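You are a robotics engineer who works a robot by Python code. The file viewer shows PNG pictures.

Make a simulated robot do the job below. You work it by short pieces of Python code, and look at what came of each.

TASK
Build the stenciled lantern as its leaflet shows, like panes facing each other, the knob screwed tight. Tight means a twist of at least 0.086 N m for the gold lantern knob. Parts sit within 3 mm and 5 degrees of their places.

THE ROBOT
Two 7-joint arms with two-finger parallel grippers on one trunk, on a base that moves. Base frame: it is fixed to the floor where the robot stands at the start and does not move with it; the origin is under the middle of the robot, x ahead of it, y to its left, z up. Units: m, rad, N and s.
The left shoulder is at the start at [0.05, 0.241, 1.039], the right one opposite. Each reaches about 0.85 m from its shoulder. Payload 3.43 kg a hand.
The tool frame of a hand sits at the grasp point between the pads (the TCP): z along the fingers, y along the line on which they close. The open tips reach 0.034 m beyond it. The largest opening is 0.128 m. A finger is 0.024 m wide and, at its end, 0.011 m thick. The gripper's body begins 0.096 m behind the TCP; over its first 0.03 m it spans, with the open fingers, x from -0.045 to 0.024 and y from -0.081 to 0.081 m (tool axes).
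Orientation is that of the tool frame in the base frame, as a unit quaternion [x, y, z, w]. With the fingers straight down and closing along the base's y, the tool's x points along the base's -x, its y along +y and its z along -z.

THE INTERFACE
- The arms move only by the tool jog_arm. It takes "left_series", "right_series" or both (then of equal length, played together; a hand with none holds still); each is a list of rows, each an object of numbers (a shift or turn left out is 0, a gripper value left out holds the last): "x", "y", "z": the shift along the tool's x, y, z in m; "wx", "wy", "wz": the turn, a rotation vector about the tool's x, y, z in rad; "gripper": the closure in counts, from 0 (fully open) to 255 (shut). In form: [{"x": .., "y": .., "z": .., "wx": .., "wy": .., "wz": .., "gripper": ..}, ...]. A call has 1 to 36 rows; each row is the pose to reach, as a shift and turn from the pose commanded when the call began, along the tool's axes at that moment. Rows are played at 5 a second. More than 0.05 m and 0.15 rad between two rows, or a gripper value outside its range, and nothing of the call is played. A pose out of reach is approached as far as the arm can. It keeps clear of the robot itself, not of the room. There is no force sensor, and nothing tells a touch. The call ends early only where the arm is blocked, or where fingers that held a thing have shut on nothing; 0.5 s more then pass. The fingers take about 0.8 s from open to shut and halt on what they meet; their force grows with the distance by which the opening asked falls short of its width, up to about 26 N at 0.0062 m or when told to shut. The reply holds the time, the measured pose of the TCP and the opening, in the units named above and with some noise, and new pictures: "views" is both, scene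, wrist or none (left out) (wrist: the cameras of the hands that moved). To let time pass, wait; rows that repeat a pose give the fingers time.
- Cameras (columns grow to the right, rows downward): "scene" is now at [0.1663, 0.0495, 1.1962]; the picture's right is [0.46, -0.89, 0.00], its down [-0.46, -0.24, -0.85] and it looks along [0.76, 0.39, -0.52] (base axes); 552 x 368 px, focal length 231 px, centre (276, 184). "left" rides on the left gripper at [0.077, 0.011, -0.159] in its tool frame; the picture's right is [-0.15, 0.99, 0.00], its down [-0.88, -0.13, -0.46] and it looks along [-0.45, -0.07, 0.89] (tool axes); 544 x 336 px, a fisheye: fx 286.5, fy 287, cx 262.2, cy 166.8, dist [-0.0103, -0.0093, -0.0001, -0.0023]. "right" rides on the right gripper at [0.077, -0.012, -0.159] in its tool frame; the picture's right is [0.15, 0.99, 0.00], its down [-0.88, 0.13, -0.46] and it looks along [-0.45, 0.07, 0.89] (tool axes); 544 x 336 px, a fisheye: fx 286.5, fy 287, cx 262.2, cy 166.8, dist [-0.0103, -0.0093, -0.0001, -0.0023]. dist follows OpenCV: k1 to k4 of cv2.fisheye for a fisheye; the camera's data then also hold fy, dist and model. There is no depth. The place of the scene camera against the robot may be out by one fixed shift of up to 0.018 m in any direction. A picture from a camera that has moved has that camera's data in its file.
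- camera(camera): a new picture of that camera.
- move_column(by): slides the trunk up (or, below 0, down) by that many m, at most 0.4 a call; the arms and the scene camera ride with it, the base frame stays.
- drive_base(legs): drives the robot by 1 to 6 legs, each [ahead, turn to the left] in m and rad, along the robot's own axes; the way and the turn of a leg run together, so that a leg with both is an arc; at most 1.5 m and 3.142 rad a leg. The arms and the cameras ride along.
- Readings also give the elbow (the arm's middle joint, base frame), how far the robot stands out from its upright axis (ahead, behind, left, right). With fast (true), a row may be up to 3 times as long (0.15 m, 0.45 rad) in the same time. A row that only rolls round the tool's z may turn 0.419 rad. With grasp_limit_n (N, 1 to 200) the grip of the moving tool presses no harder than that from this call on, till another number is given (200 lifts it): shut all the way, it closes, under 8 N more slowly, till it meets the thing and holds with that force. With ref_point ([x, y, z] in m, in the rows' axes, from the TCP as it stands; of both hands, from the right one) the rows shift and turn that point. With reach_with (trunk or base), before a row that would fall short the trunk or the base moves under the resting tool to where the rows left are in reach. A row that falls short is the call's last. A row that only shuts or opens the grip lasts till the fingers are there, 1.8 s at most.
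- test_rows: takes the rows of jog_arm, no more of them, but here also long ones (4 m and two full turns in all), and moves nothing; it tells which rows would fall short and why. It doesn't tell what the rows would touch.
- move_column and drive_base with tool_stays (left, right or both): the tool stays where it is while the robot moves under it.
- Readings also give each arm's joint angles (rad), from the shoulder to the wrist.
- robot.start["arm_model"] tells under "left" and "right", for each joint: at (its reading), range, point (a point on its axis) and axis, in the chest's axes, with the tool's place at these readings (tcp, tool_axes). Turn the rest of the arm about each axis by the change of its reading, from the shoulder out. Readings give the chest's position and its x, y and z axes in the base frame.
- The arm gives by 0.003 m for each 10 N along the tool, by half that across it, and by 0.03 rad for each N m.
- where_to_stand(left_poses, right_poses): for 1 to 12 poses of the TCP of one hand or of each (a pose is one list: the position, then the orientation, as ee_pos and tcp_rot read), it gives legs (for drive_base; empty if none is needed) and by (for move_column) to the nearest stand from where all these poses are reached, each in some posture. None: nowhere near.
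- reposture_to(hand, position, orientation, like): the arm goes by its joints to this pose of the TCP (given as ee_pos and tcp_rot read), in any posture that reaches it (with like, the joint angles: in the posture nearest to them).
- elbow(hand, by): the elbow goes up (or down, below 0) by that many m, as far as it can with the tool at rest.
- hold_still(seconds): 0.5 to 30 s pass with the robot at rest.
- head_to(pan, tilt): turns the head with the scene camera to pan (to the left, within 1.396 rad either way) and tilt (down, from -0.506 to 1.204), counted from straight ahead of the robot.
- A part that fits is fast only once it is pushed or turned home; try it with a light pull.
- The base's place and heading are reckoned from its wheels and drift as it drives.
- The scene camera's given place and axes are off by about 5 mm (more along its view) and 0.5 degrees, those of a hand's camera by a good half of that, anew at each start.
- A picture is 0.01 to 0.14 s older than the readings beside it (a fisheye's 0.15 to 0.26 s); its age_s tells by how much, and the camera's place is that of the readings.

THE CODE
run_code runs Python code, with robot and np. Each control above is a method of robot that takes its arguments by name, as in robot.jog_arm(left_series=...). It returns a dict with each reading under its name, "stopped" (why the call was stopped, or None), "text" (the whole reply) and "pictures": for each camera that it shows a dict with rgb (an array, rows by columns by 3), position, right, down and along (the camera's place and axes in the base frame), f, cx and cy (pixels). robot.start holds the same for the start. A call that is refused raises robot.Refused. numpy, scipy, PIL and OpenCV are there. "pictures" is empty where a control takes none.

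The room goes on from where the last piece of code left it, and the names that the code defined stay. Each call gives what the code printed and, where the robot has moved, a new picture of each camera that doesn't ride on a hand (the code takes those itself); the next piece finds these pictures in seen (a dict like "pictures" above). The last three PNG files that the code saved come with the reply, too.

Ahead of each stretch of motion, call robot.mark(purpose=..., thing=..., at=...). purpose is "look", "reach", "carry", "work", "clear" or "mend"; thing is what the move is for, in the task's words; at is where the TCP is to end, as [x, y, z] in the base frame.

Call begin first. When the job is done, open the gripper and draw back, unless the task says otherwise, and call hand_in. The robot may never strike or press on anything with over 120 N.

Request:
begin()

```text
The code runs in /workdir/runs/start0.
t: 0.0
left_ee_pos: [0.3705, 0.3891, 1.0318]
left_tcp_rot: [0.0, 1.0, 0.0, 0.0]
left_grip_width: 0.1278
left_joint angles: [-0.15, 2.159, 0.475, 1.752, 2.201, -1.71, 0.415]
left_elbow: [0.0946, 0.4939, 1.2133]
right_ee_pos: [0.3721, 0.0066, 1.0056]
right_tcp_rot: [0.0, 1.0, 0.0, 0.0]
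right_grip_width: 0.1282
right_joint angles: [1.813, 0.143, -1.19, 1.595, -1.3, 1.967, -1.588]
right_elbow: [0.3503, -0.2685, 1.1218]
trunk travel left (down, up): [-0.21, 0.191]
robot x, y, heading: [0.0004, -0.0002, -0.0]
stands out: [0.422, 0.28, 0.566, 0.328]
chest position: [0.0005, -0.0001, 1.0396]
chest axes: [[1.0, 0.0, 0.0], [0.0, 1.0, 0.0], [0.0, 0.0, 1.0]]
head pan, tilt: [0.475, 0.546]
at 0 s; pictures: scene
```

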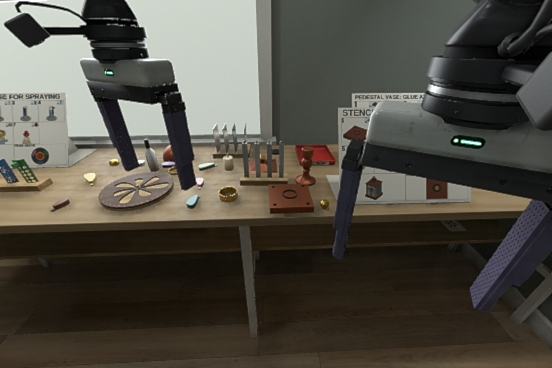

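```python
from PIL import Image
import cv2, json
print({k:v for k,v in robot.start.items() if k not in('pictures',)})
def save(p,name,scale=2,crop=None):
    im=Image.fromarray(p['rgb'])
    if crop: im=im.crop(crop)
    im=im.resize((int(im.width*scale),int(im.height*scale)),Image.LANCZOS); im.save(name)
P={}
for c in ['scene','left','right']:
    r=robot.camera(camera=c)
    p=r['pictures'][c];P[c]=p
    print({k:v for k,v in p.items() if k!='rgb'})
    save(p,c+'.png',2.5)
```

```text
{'stopped': None, 'text': 't: 0.0\nleft_ee_pos: [0.3705, 0.3891, 1.0318]\nleft_tcp_rot: [0.0, 1.0, 0.0, 0.0]\nleft_grip_width: 0.1278\nleft_joint angles: [-0.15, 2.159, 0.475, 1.752, 2.201, -1.71, 0.415]\nleft_elbow: [0.0946, 0.4939, 1.2133]\nright_ee_pos: [0.3721, 0.0066, 1.0056]\nright_tcp_rot: [0.0, 1.0, 0.0, 0.0]\nright_grip_width: 0.1282\nright_joint angles: [1.813, 0.143, -1.19, 1.595, -1.3, 1.967, -1.588]\nright_elbow: [0.3503, -0.2685, 1.1218]\ntrunk travel left (down, up): [-0.21, 0.191]\nrobot x, y, heading: [0.0004, -0.0002, -0.0]\nstands out: [0.422, 0.28, 0.566, 0.328]\nchest position: [0.0005, -0.0001, 1.0396]\nchest axes: [[1.0, 0.0, 0.0], [0.0, 1.0, 0.0], [0.0, 0.0, 1.0]]\nhead pan, tilt: [0.475, 0.546]', 't': 0.0, 'left_ee_pos': [0.3705, 0.3891, 1.0318], 'left_tcp_rot': [0.0, 1.0, 0.0, 0.0], 'left_grip_width': 0.1278, 'left_joint angles': [-0.15, 2.159, 0.475, 1.752, 2.201, -1.71, 0.415], 'left_elbow': [0.0946, 0.4939, 1.2133], 'right_ee_pos': [0.3721, 0.0066, 1.0056], 'right_tcp_rot': [0.0, 1.0, 0.0, 0.0], 'right_grip_width': 0.1282, 'right_joint angles': [1.813, 0.143, -1.19, 1.595, -1.3, 1.967, -1.588], 'right_elbow': [0.3503, -0.2685, 1.1218], 'trunk travel left (down, up)': [-0.21, 0.191], 'robot x, y, heading': [0.0004, -0.0002, -0.0], 'stands out': [0.422, 0.28,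 0.566, 0.328], 'chest position': [0.0005, -0.0001, 1.0396], 'chest axes': [[1.0, 0.0, 0.0], [0.0, 1.0, 0.0], [0.0, 0.0, 1.0]], 'head pan, tilt': [0.475, 0.546], 'arm_model': {'left': {'at': [-0.15045, 2.1595, 0.47421, 1.75249, 2.20086, -1.70972, 0.41626], 'range': [[-1.15192, 2.96706], [-0.40143, 2.56563], [-2.56563, 2.56563], [0.03491, 2.51327], [-2.86234, 2.86234], [-2.00713, 2.00713], [-3.00197, 3.00197]], 'point': [[0.05, 0.1767, 0.0], [0.05, 0.2411, 0.0], [0.0577, 0.3185, 0.0511], [0.0945, 0.4939, 0.175], [0.1865, 0.471, 0.2], [0.3714, 0.3895, 0.2284], [0.3714, 0.3895, 0.1734]], 'axis': [[0.0, -1.0, 0.0], [0.9887, 0.0, -0.1499], [-0.0832, -0.8317, -0.549], [0.3405, 0.494, -0.8], [-0.9061, 0.3996, -0.139], [-0.4035, -0.915, -0.0002], [-0.0005, 0.0, 1.0]], 'slides': [False, False, False, False, False, False, False], 'tcp': [0.3715, 0.3895, -0.0076], 'tool_axes': [[-1.0, -0.0009, -0.0005], [-0.0009, 1.0, 0.0], [0.0005, 0.0, -1.0]]}, 'right': {'at': [1.81305, 0.14224, -1.19031, 1.59488, -1.29975, 1.96734, -1.58773], 'range': [[-1.15192, 2.96706], [-0.40143, 2.56563], [-2.56563, 2.56563], [0.03491, 2.51327], [-2.86234, 2.86234], [-2.00713, 2.00713], [-3.00197, 3.00197]], 'point': [[0.05, -0.1768, 0.0], [0.05, -0.2412, 0.0], [0.1394, -0.2543, 0.0221], [0.3487, -0.2667, 0.0815], [0.3694, -0.1806, 0.1235], [0.3726, 0.0076, 0.2023], [0.3726, 0.0076, 0.1473]], 'axis': [[0.0, -1.0, 0.0], [0.2399, 0.0, -0.9708], [0.961, -0.1418, 0.2375], [-0.2739, -0.3676, 0.8887], [0.0156, 0.9223, 0.3863], [-0.9999, 0.0169, 0.0001], [-0.0001, 0.0, -1.0]], 'slides': [False, False, False, False, False, False, False], 'tcp': [0.3726, 0.0076, -0.0337], 'tool_axes': [[-1.0, -0.0001, 0.0001], [-0.0001, 1.0, 0.0], [-0.0001, 0.0, -1.0]]}}}
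{'position': array([0.1663, 0.0495, 1.1962]), 'right': array([ 0.4572, -0.8893,  0.    ]), 'down': array([-0.4622, -0.2376, -0.8544]), 'along': array([ 0.7598,  0.3906, -0.5197]), 'f': 230.9, 'cx': 276.0, 'cy': 184.0, 'age_s': 0.035}
{'position': array([0.293 , 0.4004, 1.19  ]), 'right': array([ 1.448e-01,  9.894e-01, -4.000e-04]), 'down': array([ 0.8807, -0.1288,  0.4558]), 'along': array([ 0.4509, -0.0663, -0.8901]), 'f': 286.5, 'cx': 262.2, 'cy': 166.8, 'fy': 287.0, 'dist': array([-0.0103, -0.0093, -0.0001, -0.0023]), 'model': 'fisheye', 'age_s': 0.231}
{'position': array([ 0.2958, -0.0032,  1.1644]), 'right': array([-0.1472,  0.9891,  0.0012]), 'down': array([0.8801, 0.1304, 0.4565]), 'along': array([ 0.4514,  0.0683, -0.8897]), 'f': 286.5, 'cx': 262.2, 'cy': 166.8, 'fy': 287.0, 'dist': array([-0.0103, -0.0093, -0.0001, -0.0023]), 'model': 'fisheye', 'age_s': 0.192}
at 0 s; pictures: scene.png, left.png, right.png
```

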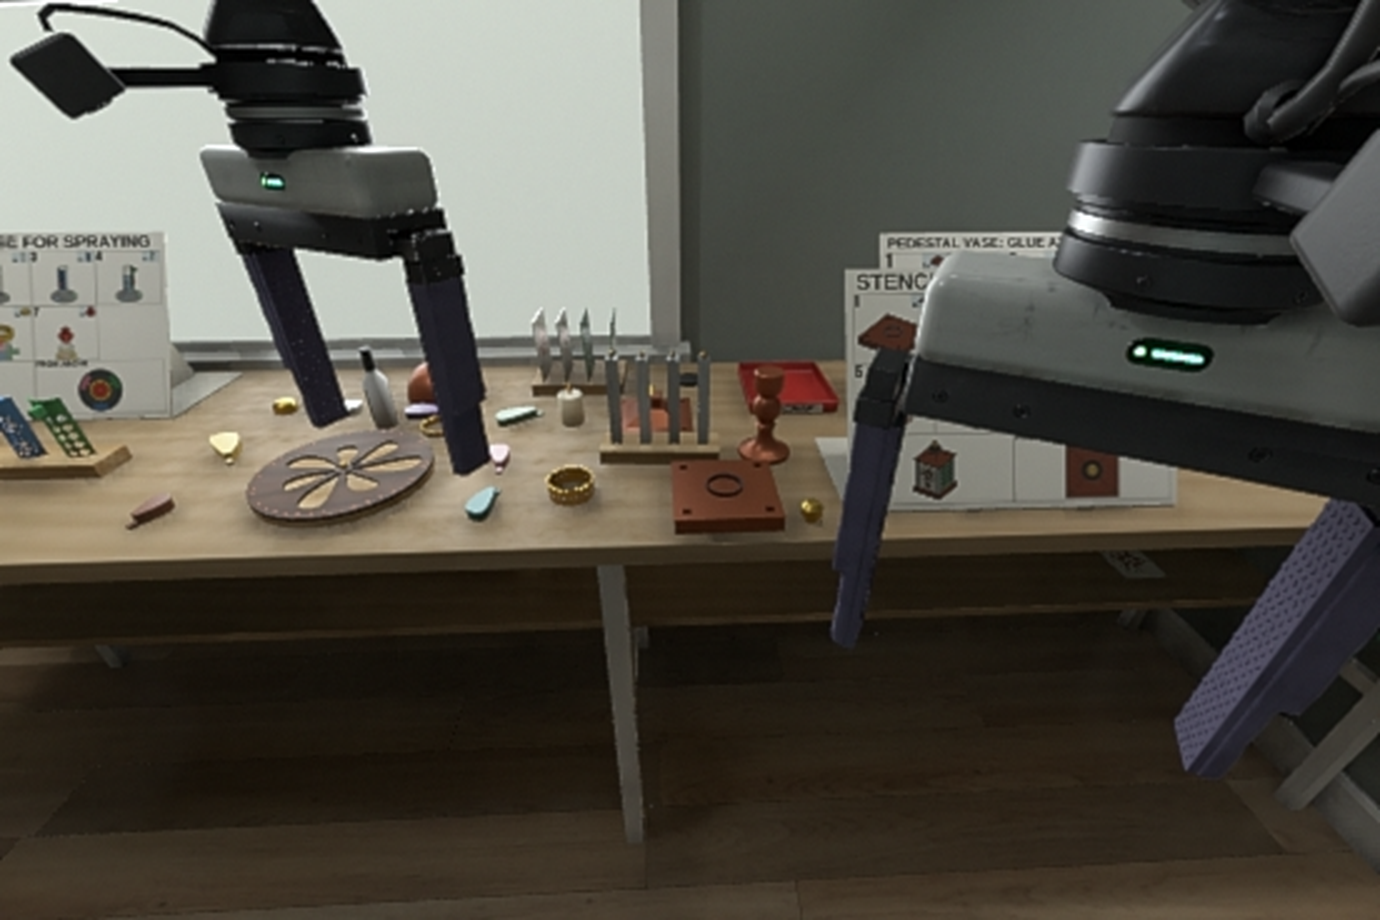

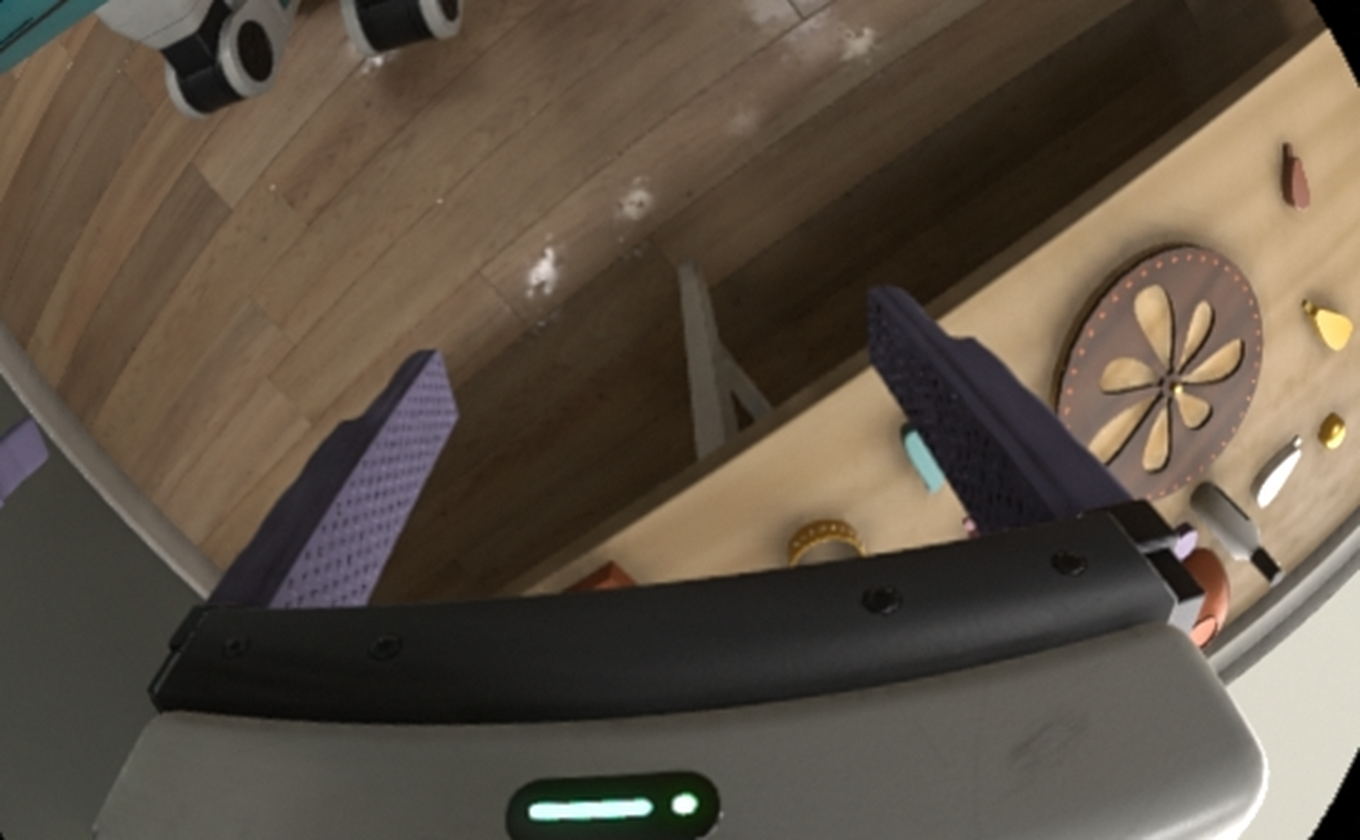

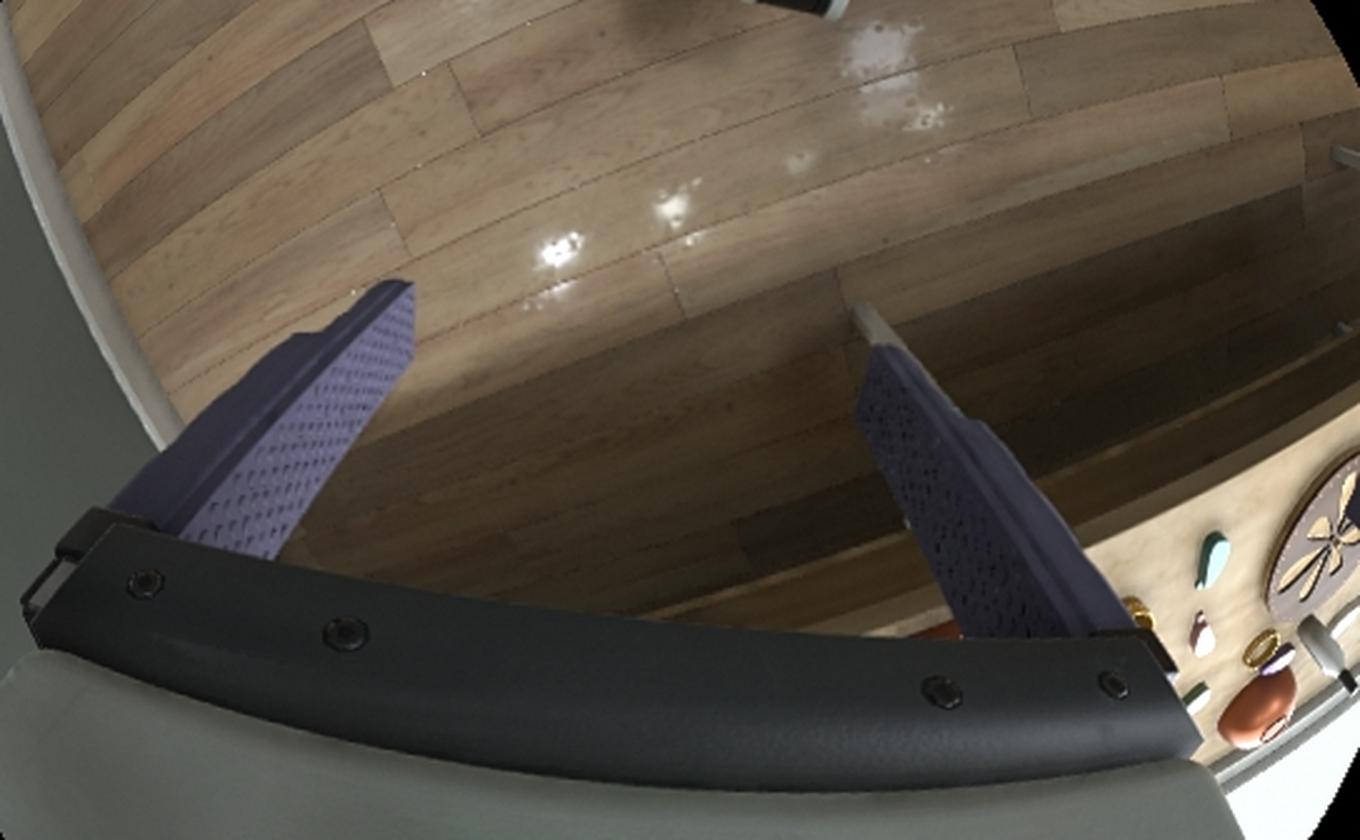

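```python
from scipy.spatial.transform import Rotation as R
from scipy.optimize import least_squares
def ray(p,u,v):
    if p.get('model')=='fisheye':
        K=np.array([[p['f'],0,p['cx']],[0,p['fy'],p['cy']],[0,0,1]])
        x=(u-p['cx'])/p['f'];y=(v-p['cy'])/p['fy'];td=np.hypot(x,y);k=p['dist'];t=td
        for i in range(20): t=td/(1+k[0]*t**2+k[1]*t**4+k[2]*t**6+k[3]*t**8)
        s=np.sin(t)/max(td,1e-9); d=np.array([x*s,y*s,np.cos(t)])
    else:
        d=np.array([(u-p['cx'])/p['f'],(v-p['cy'])/p['f'],1.])
    d=d[0]*np.array(p['right'])+d[1]*np.array(p['down'])+d[2]*np.array(p['along'])
    return np.array(p['position']),d/np.linalg.norm(d)
def proj(p,X):
    X=np.atleast_2d(X)-np.array(p['position'])
    c=np.stack([X@p['right'],X@p['down'],X@p['along']],-1)
    if p.get('model')=='fisheye':
        r=np.hypot(c[:,0],c[:,1]);t=np.arctan2(r,c[:,2]);k=p['dist']
        td=t*(1+k[0]*t**2+k[1]*t**4+k[2]*t**6+k[3]*t**8);s=td/np.maximum(r,1e-9)
        return np.stack([p['cx']+p['f']*c[:,0]*s,p['cy']+p['fy']*c[:,1]*s],-1)
    return np.stack([p['cx']+p['f']*c[:,0]/c[:,2],p['cy']+p['f']*c[:,1]/c[:,2]],-1)
def tri(obs):
    A=np.zeros((3,3));b=np.zeros(3);rs=[ray(*o) for o in obs]
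    for o,d in rs:
        M=np.eye(3)-np.outer(d,d);A+=M;b+=M@o
    X=np.linalg.solve(A,b)
    return X,[round(float(np.linalg.norm(np.cross(X-o,d))),4) for o,d in rs]
def onz(p,u,v,z):
    o,d=ray(p,u,v);return o+d*(z-o[2])/d[2]
np.set_printoptions(precision=4,suppress=True)
s=2.5
for a,b in [((345,467),(1172,385)),((152,510),(1295,180)),((226,446),(1332,327)),((285,405),(1333,431)),((482,503),(922,458))]:
    print(tri([(P['scene'],a[0]/s,a[1]/s),(P['left'],b[0]/s,b[1]/s)]))
for z in (0.75,):
  for a in [(0,566),(600,547),(1300,525),(727,500),(812,512),(660,455),(580,390),(660,420),(570,420),(890,512),(1175,505),(700,362)]:
    print(a,onz(P['scene'],a[0]/s,a[1]/s,z))
save(P['scene'],'a.png',8,(200,110,360,230))
```

```text
(array([0.534 , 0.7636, 0.7844]), [0.0054, 0.0054])
(array([0.3701, 0.8955, 0.7787]), [0.0034, 0.0034])
(array([0.5059, 0.9948, 0.7724]), [0.0035, 0.0035])
(array([0.6194, 1.0347, 0.7798]), [0.0053, 0.0053])
(array([0.5676, 0.5509, 0.7737]), [0.0037, 0.0037])
(0, 566) [0.251  0.9793 0.75  ]
(600, 547) [0.5921 0.389  0.75  ]
(1300, 525) [ 1.0291 -0.3677  0.75  ]
(727, 500) [0.7498 0.2939 0.75  ]
(812, 512) [0.7756 0.185  0.75  ]
(660, 455) [0.8109 0.4317 0.75  ]
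(580, 390) [0.9478 0.681  0.75  ]
(660, 420) [0.9105 0.4887 0.75  ]
(570, 420) [0.8415 0.6231 0.75  ]
(890, 512) [0.8218 0.0952 0.75  ]
(1175, 505) [ 1.0095 -0.236   0.75  ]
(700, 362) [1.1741 0.5444 0.75  ]
at 0 s; pictures: a.png
```

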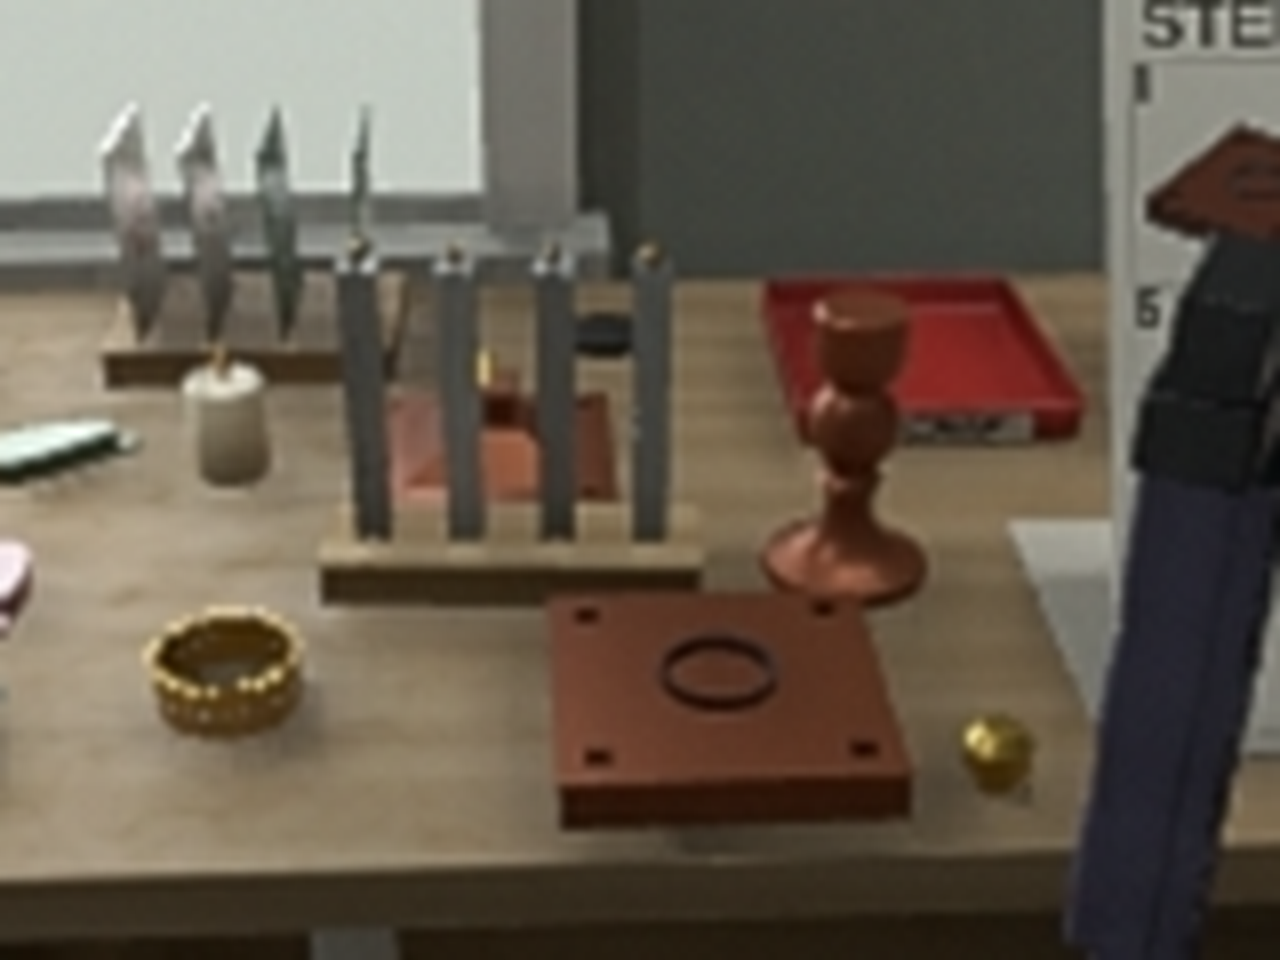

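```python
r=robot.camera(camera='left'); print(r.keys()); print(r['text'])
ps=np.array([robot.camera(camera='left')['pictures']['left']['position'] for i in range(8)]);print(ps)
for a in [(635,840),(115,665),(640,650),(1135,622),(1290,805)]:
    X=onz(P['scene'],a[0]/s,a[1]/s,0);print(a,X,X[:2]@[.866,.5],X[:2]@[-.5,.866])
for a in [(200,115),(380,55),(455,25)]:
    print(onz(P['left'],a[0]/s,a[1]/s,0.05))
print(onz(P['left'],50/s,45/s,0.3),onz(P['left'],50/s,45/s,0.6))
print(robot.where_to_stand(left_poses=[[0.91,0.65,0.86,0,1,0,0]]))
```

```text
dict_keys(['stopped', 'text', 'taken', 'pictures'])
taken
[[0.293  0.4004 1.19  ]
 [0.293  0.4004 1.19  ]
 [0.293  0.4004 1.19  ]
 [0.293  0.4004 1.19  ]
 [0.293  0.4004 1.19  ]
 [0.293  0.4004 1.19  ]
 [0.293  0.4004 1.19  ]
 [0.293  0.4004 1.19  ]]
(635, 840) [0.6217 0.402  0.    ] 0.7394055040951416 0.037314040969060665
(115, 665) [0.3701 1.7818 0.    ] 1.2114309520240214 1.358025480827707
(640, 650) [1.0147 0.6311 0.    ] 1.1943074555427573 0.039183917955955196
(1135, 622) [ 1.7138 -0.5201  0.    ] 1.2241303447081135 -1.3073121362417508
(1290, 805) [ 1.2794 -0.735   0.    ] 0.740460594696475 -1.2762459854690547
[ 0.1546 -0.4015  0.05  ]
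[ 0.1615 -0.0278  0.05  ]
[0.1457 0.1051 0.05  ]
[-0.0492 -0.5197  0.3   ] [ 0.0661 -0.2096  0.6   ]
{'stopped': None, 'text': 'legs: [[0.0, 0.141], [0.5303, 0.0], [0.0, -0.141]]\nby: 0.0', 'legs': [[0.0, 0.141], [0.5303, 0.0], [0.0, -0.141]], 'by': 0.0, 'pictures': {}}
at 0 s; pictures: scene
```

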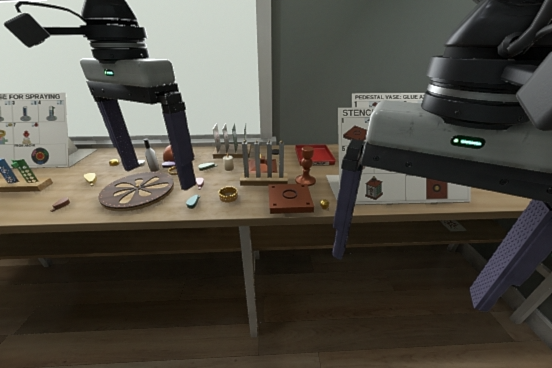

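```python
from scipy.spatial.transform import Slerp
S=dict(robot.start)
CMD={}
def sync(h):
    CMD[h]=(np.array(S[h+'_ee_pos']),R.from_quat(S[h+'_tcp_rot']))
sync('left');sync('right')
def upd(r):
    for k,v in r.items():
        if k not in('pictures','text'): S[k]=v
    return r
def mkrows(h,poses):
    p0,R0=CMD[h];rows=[]
    for p,Q,g in poses:
        d=R0.inv().apply(np.array(p)-p0);w=(R0.inv()*Q).as_rotvec()
        row=dict(x=d[0],y=d[1],z=d[2],wx=w[0],wy=w[1],wz=w[2])
        row={k:float(v) for k,v in row.items()}
        if g is not None: row['gripper']=float(np.clip(g,0,255))
        rows.append(row)
    return rows
def W(width): return 255*(1-width/0.128)
GR={'left':0.,'right':0.}
def path(h,wps,v=0.04,w=0.12,blend=0.03,n=None,start=None,ease=True):
    # wps: list of (pos,Rot or None,grip or None); smooth path with eased ends
    p,Q=start or CMD[h];g=GR[h];Ps=[np.array(p,float)];Qs=[Q];Gs=[g];useg=False
    for a in wps:
        a=tuple(a)+(None,)*(3-len(a))
        Ps.append(np.array(a[0],float) if a[0] is not None else Ps[-1]);Qs.append(a[1] if a[1] is not None else Qs[-1])
        Gs.append(a[2] if a[2] is not None else Gs[-1]);useg|=a[2] is not None
    L=[max(np.linalg.norm(Ps[i+1]-Ps[i])/v,(Qs[i].inv()*Qs[i+1]).magnitude()/w,1e-3) for i in range(len(Ps)-1)]
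    T=np.r_[0,np.cumsum(L)];sl=Slerp(T,R.concatenate(Qs));Ps=np.array(Ps)
    tot=T[-1];ramp=min(2.0,max(tot,1e-3)) if ease else 1e-6
    N=n or max(1,int(np.ceil(tot+ramp)))
    tt=np.linspace(0,tot+ramp,2001);vv=np.minimum(1,np.minimum(tt,tot+ramp-tt)/ramp);ss=np.cumsum(vv);ss=ss/ss[-1]*tot
    out=[]
    for i in range(1,N+1):
        s_=float(np.interp(i/N*(tot+ramp),tt,ss));b=min(blend/v,s_,tot-s_)
        q=np.clip(s_+np.linspace(-b,b,9),0,tot)
        pp=np.array([np.interp(q,T,Ps[:,k]).mean() for k in range(3)])
        out.append((pp,sl(q).mean(),float(np.interp(s_,T,Gs)) if useg else None))
    return out
PIC={}
def play(left=None,right=None,views='wrist',quiet=False,**kw):
    ser={h:list(p) for h,p in(('left',left),('right',right)) if p}
    N=max(len(p) for p in ser.values())
    for h in ser: ser[h]+= [(ser[h][-1][0],ser[h][-1][1],None)]*(N-len(ser[h]))
    for i in range(0,N,36):
        a={h+'_series':mkrows(h,p[i:i+36]) for h,p in ser.items()}
        r=upd(robot.jog_arm(**a,**kw))
        for h,p in ser.items():
            CMD[h]=(np.array(p[i:i+36][-1][0]),p[i:i+36][-1][1])
            for x in p[i:i+36]:
                if x[2] is not None: GR[h]=x[2]
        if r['stopped']:
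            print('STOPPED',r['stopped']);print(r['text'])
            for h in ser: sync(h)
            break
    if not quiet:
        for h in ser: rep(h)
    return r
def rep(h):
    e=np.array(S[h+'_ee_pos'])-CMD[h][0];er=(R.from_quat(S[h+'_tcp_rot'])*CMD[h][1].inv()).as_rotvec()
    print(h,'t',S['t'],'pos',S[h+'_ee_pos'],'err mm',np.round(e*1e3,1),'rot err deg',np.round(np.degrees(er),2),'w',S[h+'_grip_width'],'q',S[h+'_joint angles'],'chest',S['chest position'])
def cam(c):
    return robot.camera(camera=c)['pictures'][c]
def camavg(c,n=6):
    ps=[cam(c) for i in range(n)];p=dict(ps[-1]);p['rgb']=np.mean([q['rgb'] for q in ps],0).round().astype(np.uint8);return p
robot.mark(purpose='look',thing='lantern leaflet',at=[0.35,-0.22,1.04])
r=play(right=path('right',[([0.35,-0.22,1.04],)]))
print(r['text'])
r=upd(robot.head_to(pan=-0.05,tilt=0.45))
p=camavg('scene',10);P['s1']=p
save(p,'a.png',2.5)
```

```text
right t 2.0 pos [0.3539, -0.2162, 1.0416] err mm [3.9 3.8 1.6] rot err deg [0.11 0.   0.11] w 0.1282 q [2.26, 0.869, -1.6, 1.902, -0.969, 1.876, -2.019] chest [0.0005, -0.0001, 1.0397]
t: 2.0
left_ee_pos: [0.3705, 0.3891, 1.0319]
left_tcp_rot: [-0.001, 1.0, 0.0, 0.0]
left_grip_width: 0.1278
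left_joint angles: [-0.15, 2.159, 0.475, 1.752, 2.201, -1.709, 0.415]
left_elbow: [0.0947, 0.4937, 1.2121]
right_ee_pos: [0.3539, -0.2162, 1.0416]
right_tcp_rot: [-0.001, 1.0, 0.001, 0.0]
right_grip_width: 0.1282
right_joint angles: [2.26, 0.869, -1.6, 1.902, -0.969, 1.876, -2.019]
right_elbow: [0.2166, -0.465, 1.176]
right joints allow a turn about the tool's z of: [5.411, -1.047]
trunk travel left (down, up): [-0.21, 0.191]
robot x, y, heading: [0.0004, -0.0002, -0.0]
stands out: [0.416, 0.28, 0.566, 0.526]
chest position: [0.0005, -0.0001, 1.0397]
chest axes: [[1.0, 0.0, 0.0], [0.0, 1.0, 0.0001], [0.0, -0.0001, 1.0]]
head pan, tilt: [0.475, 0.546]
at 3 s; pictures: scene, a.png
```

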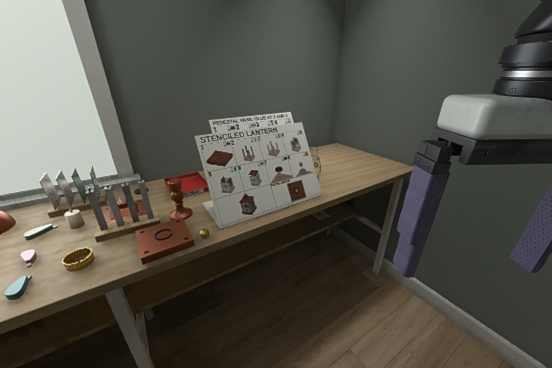

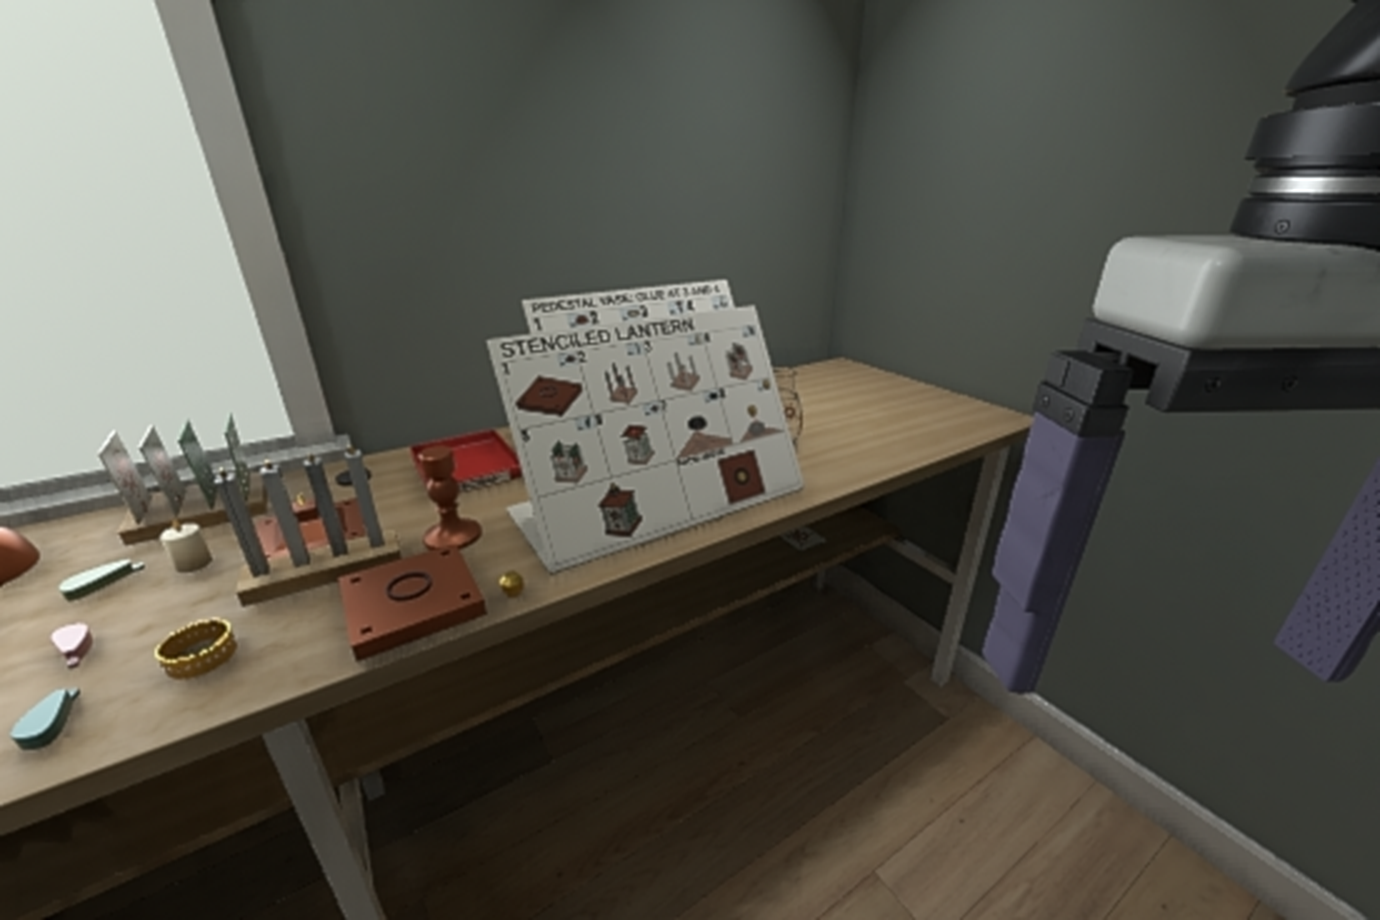

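```python
print(r['text'])
print({k:v for k,v in p.items() if k!='rgb'})
def rect(p,quad,name,size=(1500,1000)):
    H=cv2.getPerspectiveTransform(np.float32(quad)-0.5,np.float32([[0,0],[size[0],0],size,[0,size[1]]]))
    im=cv2.warpPerspective(p['rgb'],H,size,flags=cv2.INTER_LANCZOS4);Image.fromarray(im).save(name)
rect(p,np.array([(487,340),(756,305),(805,488),(554,572)])/2.5,'a.png')
save(p,'b.png',7,(30,155,230,275))
```

```text
t: 3.4
left_ee_pos: [0.3705, 0.3891, 1.0318]
left_tcp_rot: [-0.001, 1.0, 0.0, 0.0]
left_grip_width: 0.1278
left_joint angles: [-0.15, 2.159, 0.475, 1.752, 2.201, -1.709, 0.417]
left_elbow: [0.0953, 0.4944, 1.2138]
right_ee_pos: [0.354, -0.2158, 1.0415]
right_tcp_rot: [0.001, 1.0, 0.0, 0.0]
right_grip_width: 0.1282
right_joint angles: [2.258, 0.866, -1.6, 1.902, -0.97, 1.878, -2.016]
right_elbow: [0.219, -0.4619, 1.1759]
trunk travel left (down, up): [-0.21, 0.191]
robot x, y, heading: [0.0004, -0.0002, -0.0]
stands out: [0.416, 0.28, 0.566, 0.525]
chest position: [0.0005, -0.0001, 1.0397]
chest axes: [[1.0, 0.0, 0.0], [0.0, 1.0, 0.0], [0.0, 0.0, 1.0]]
head pan, tilt: [-0.049, 0.452]
{'position': array([ 0.1811, -0.0055,  1.2067]), 'right': array([-0.0493, -0.9988,  0.    ]), 'down': array([-0.4361,  0.0215, -0.8996]), 'along': array([ 0.8985, -0.0444, -0.4367]), 'f': 230.9, 'cx': 276.0, 'cy': 184.0, 'age_s': 0.021}
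at 3 s; pictures: a.png, b.png
```

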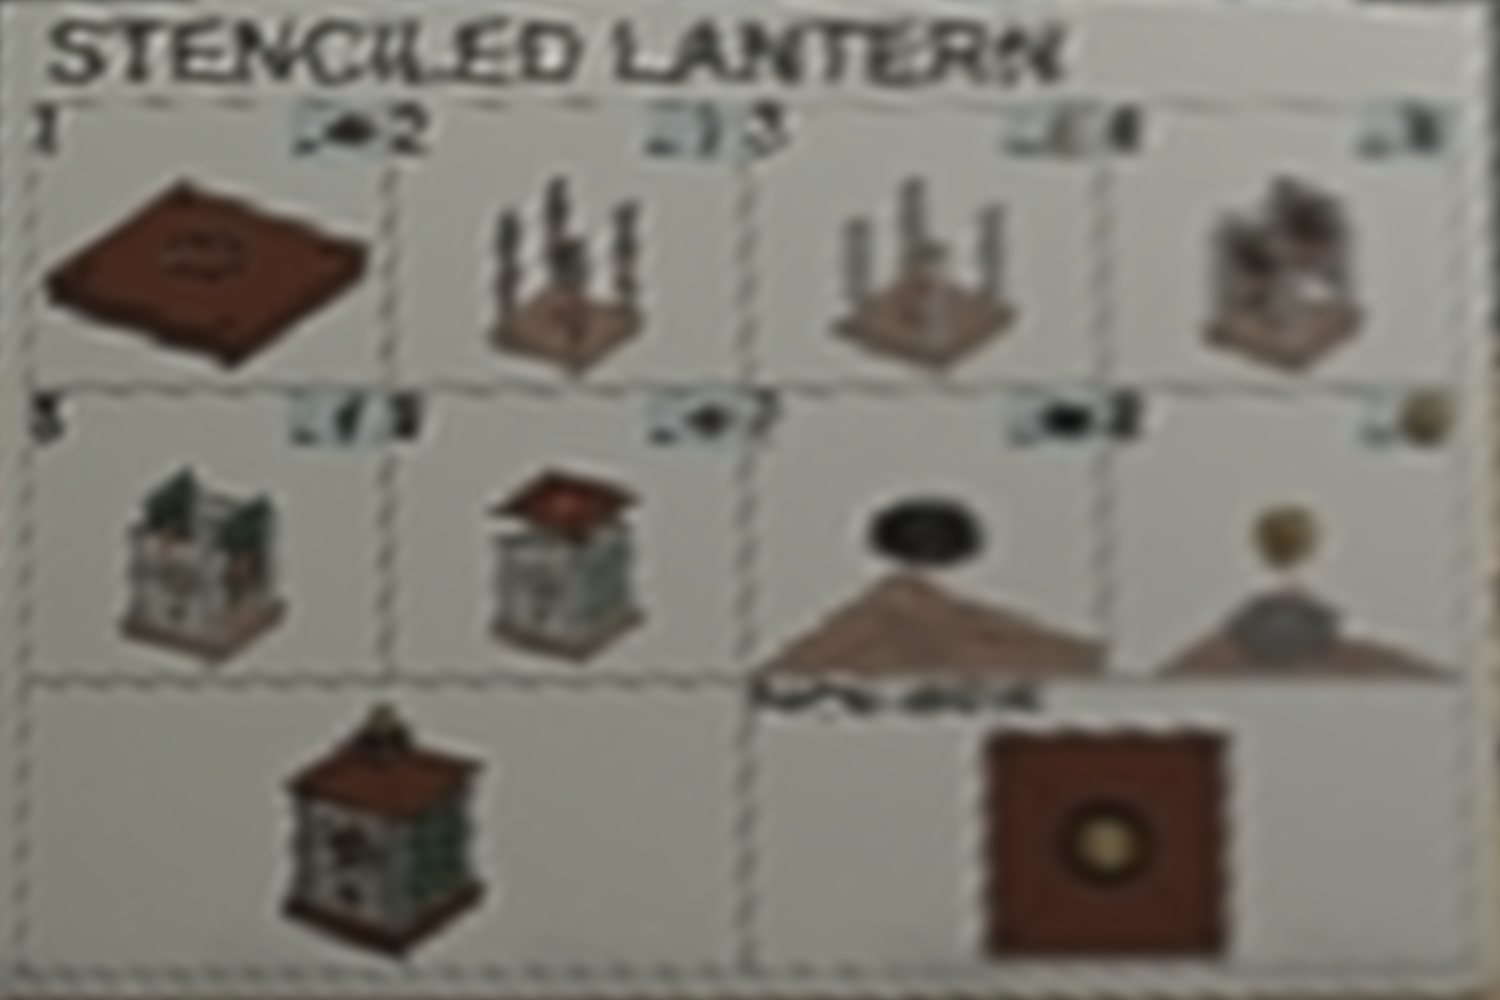

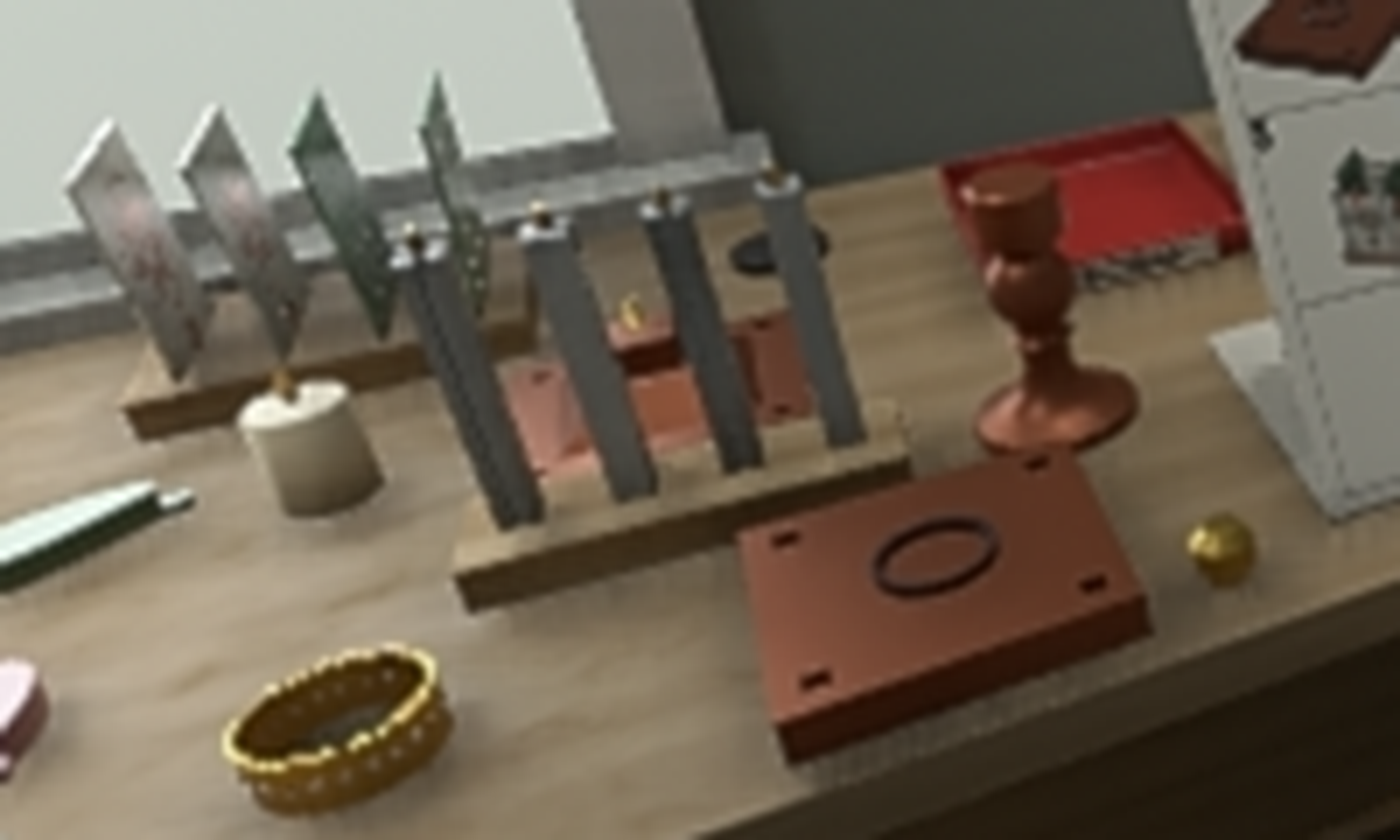

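```python
th=0.524;Rt=R.from_euler('z',th)
def T(X): return Rt.inv().apply(X)
zt=0.768
def c0(x,y): return (200+x/8,110+y/8)
def c1(x,y): return (30+x/7,155+y/7)
for nm,a,z in [('baseFLbot',(562,828),0),('baseFRbot',(910,816),0),('edge',(700,858),0),('edge',(0,878),0),('rackFL',(322,602),0),('rackFR',(702,595),0),('paneRackFL',(105,388),0),('paneRackFR',(398,380),0),('candle',(235,465),0),('cap',(603,338),0),('knob',(998,765),0.005),('pedestal',(845,565),0),('roofFR',(618,500),0),('roofBR',(608,395),0),('ring',(230,695),0)]:
    print(nm,T(onz(P['scene'],*c0(*a),zt+z)))
for nm,a,z in [('baseFLbot',(790,765),0),('baseFRbot',(1153,630),0),('rackFL',(468,612),0),('rackFR',(915,478),0),('paneRackFL',(140,441),0),('paneRackFR',(535,345),0),('candle',(330,485),0),('cap',(780,252),0),('knob',(1222,560),0.005),('pedestal',(1057,410),0),('ring',(350,755),0),('leafFL',(1335,520),0),('leafBL',(1212,342),0)]:
    print(nm,T(onz(P['s1'],*c1(*a),zt+z)))
def onn(p,u,v,n):
    o,d=ray(p,u,v);o=T(o);d=T(d);return o+d*(n-o[0])/d[0]
print('post top',onn(P['scene'],*c0(455,262),0.875),'pane top',onn(P['scene'],*c0(272,155),1.08),onn(P['scene'],*c0(275,105),1.16))
```

```text
baseFLbot [ 0.7054 -0.0498  0.768 ]
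baseFRbot [ 0.7062 -0.1792  0.768 ]
edge [ 0.6858 -0.099   0.768 ]
edge [0.687  0.1506 0.768 ]
rackFL [0.8695 0.0518 0.768 ]
rackFR [ 0.8672 -0.1166  0.768 ]
paneRackFL [1.0989 0.1883 0.768 ]
paneRackFR [1.1015 0.0294 0.768 ]
candle [1.0038 0.1064 0.768 ]
cap [ 1.1533 -0.0859  0.768 ]
knob [ 0.7293 -0.2171  0.773 ]
pedestal [ 0.8902 -0.1843  0.768 ]
roofFR [ 0.9575 -0.084   0.768 ]
roofBR [ 1.0766 -0.085   0.768 ]
ring [0.7985 0.0833 0.768 ]
baseFLbot [ 0.7048 -0.0493  0.768 ]
baseFRbot [ 0.7069 -0.1797  0.768 ]
rackFL [0.8697 0.0524 0.768 ]
rackFR [ 0.8712 -0.1164  0.768 ]
paneRackFL [1.1041 0.1892 0.768 ]
paneRackFR [1.1083 0.032  0.768 ]
candle [1.0104 0.1092 0.768 ]
cap [ 1.157 -0.087  0.768]
knob [ 0.7291 -0.2154  0.773 ]
pedestal [ 0.8948 -0.1844  0.768 ]
ring [0.7974 0.0851 0.768 ]
leafFL [ 0.7362 -0.2674  0.768 ]
leafBL [ 0.9181 -0.2682  0.768 ]
post top [ 0.875  -0.0134  0.9233] pane top [1.08   0.0833 0.9024] [1.16  0.09  0.904]
at 3 s; pictures: none, as the robot has not moved
```

```python
X,e=tri([(P['scene'],635/s,840/s),(P['left'],688/s,268/s),(P['right'],860/s,308/s)]);print(X,T(X),e)
print(tri([(P['left'],458/s,30/s),(P['right'],838/s,16/s)]))
AM=robot.start['arm_model']
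def fk(h,q,allp=False):
    m=AM[h];Rr=np.eye(3);t=np.zeros(3);pts=[]
    for i in range(7):
        pt=np.array(m['point'][i]);pts.append(Rr@pt+t)
        Ri=cv2.Rodrigues(np.array(m['axis'][i])*(q[i]-m['at'][i]))[0]
        t=t+Rr@(pt-Ri@pt);Rr=Rr@Ri
    p=Rr@np.array(m['tcp'])+t;Q=Rr@np.array(m['tool_axes']).T
    return (p,Q,pts) if allp else (p,Q)
p_,Q_=fk('right',S['right_joint angles']);print(p_+S['chest position'],S['right_ee_pos'],Q_)
def ik(h,p,Q,q0,wq=0.002,margin=0.05):
    rg=np.array(AM[h]['range']);lo,hi=rg[:,0]+margin,rg[:,1]-margin;q0=np.clip(q0,lo+1e-4,hi-1e-4);Qm=Q.as_matrix()
    def f(q):
        a,B=fk(h,q);return np.r_[a-p,0.3*cv2.Rodrigues(B@Qm.T)[0].ravel(),wq*(q-q0)]
    r=least_squares(f,q0,bounds=(lo,hi),max_nfev=60);return r.x,np.linalg.norm(r.fun[:6])
DOWN=R.from_quat([0,1,0,0])
def ori(yaw,tilt=0,roll=0):
    # yaw deg about z ; tilt deg: fingers lean away from the camera side (forward at yaw 0)
    return R.from_euler('z',yaw,degrees=True)*R.from_euler('y',-tilt,degrees=True)*R.from_euler('x',roll,degrees=True)*DOWN
print(ori(0,30).apply([0,0,1]))
for h in('left','right'):
  for tilt in (0,20,35):
    ok=[]
    for yaw in range(-180,180,30):
        best=min([ik(h,np.array([0.35,-0.08,0.89-1.04]),ori(yaw,tilt),np.r_[S[h+'_joint angles'][:6],q7]) for q7 in(-2,0,2)],key=lambda a:a[1])
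        if best[1]<0.002: ok.append((yaw,round(best[0][6],1)))
    print(h,tilt,ok)
save(P['left'],'a.png',5,(0,0,220,80))
```

```text
[ 0.6225  0.4073 -0.0033] [ 0.7428  0.0412 -0.0033] [0.0042, 0.0011, 0.0033]
(array([0.1887, 0.1857, 0.3522]), [0.003, 0.003])
[ 0.3546 -0.2167  1.0417] [0.354, -0.2158, 1.0415] [[-1.      0.0006 -0.0009]
 [ 0.0007  1.     -0.0003]
 [ 0.0009 -0.0003 -1.    ]]
[ 0.5    0.    -0.866]
left 0 []
left 20 []
left 35 []
right 0 [(-180, np.float64(1.5)), (-150, np.float64(1.0)), (-120, np.float64(0.4)), (-90, np.float64(-0.1)), (-60, np.float64(-0.6)), (-30, np.float64(-1.1)), (0, np.float64(-1.7)), (30, np.float64(-2.2)), (60, np.float64(-2.7)), (90, np.float64(3.0)), (120, np.float64(2.5)), (150, np.float64(2.0))]
right 20 [(-180, np.float64(1.3)), (-150, np.float64(0.8)), (-120, np.float64(0.4)), (-90, np.float64(-0.0)), (-60, np.float64(-0.4)), (-30, np.float64(-0.8)), (0, np.float64(-1.3)), (30, np.float64(-2.0)), (60, np.float64(-2.7)), (90, np.float64(2.9)), (120, np.float64(2.3)), (150, np.float64(1.8))]
right 35 [(-180, np.float64(1.0)), (-150, np.float64(0.7)), (-120, np.float64(0.3)), (-90, np.float64(0.0)), (-60, np.float64(-0.3)), (-30, np.float64(-0.6)), (60, np.float64(-2.7)), (90, np.float64(2.7)), (120, np.float64(2.1)), (150, np.float64(1.6))]
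at 3 s; pictures: a.png
```

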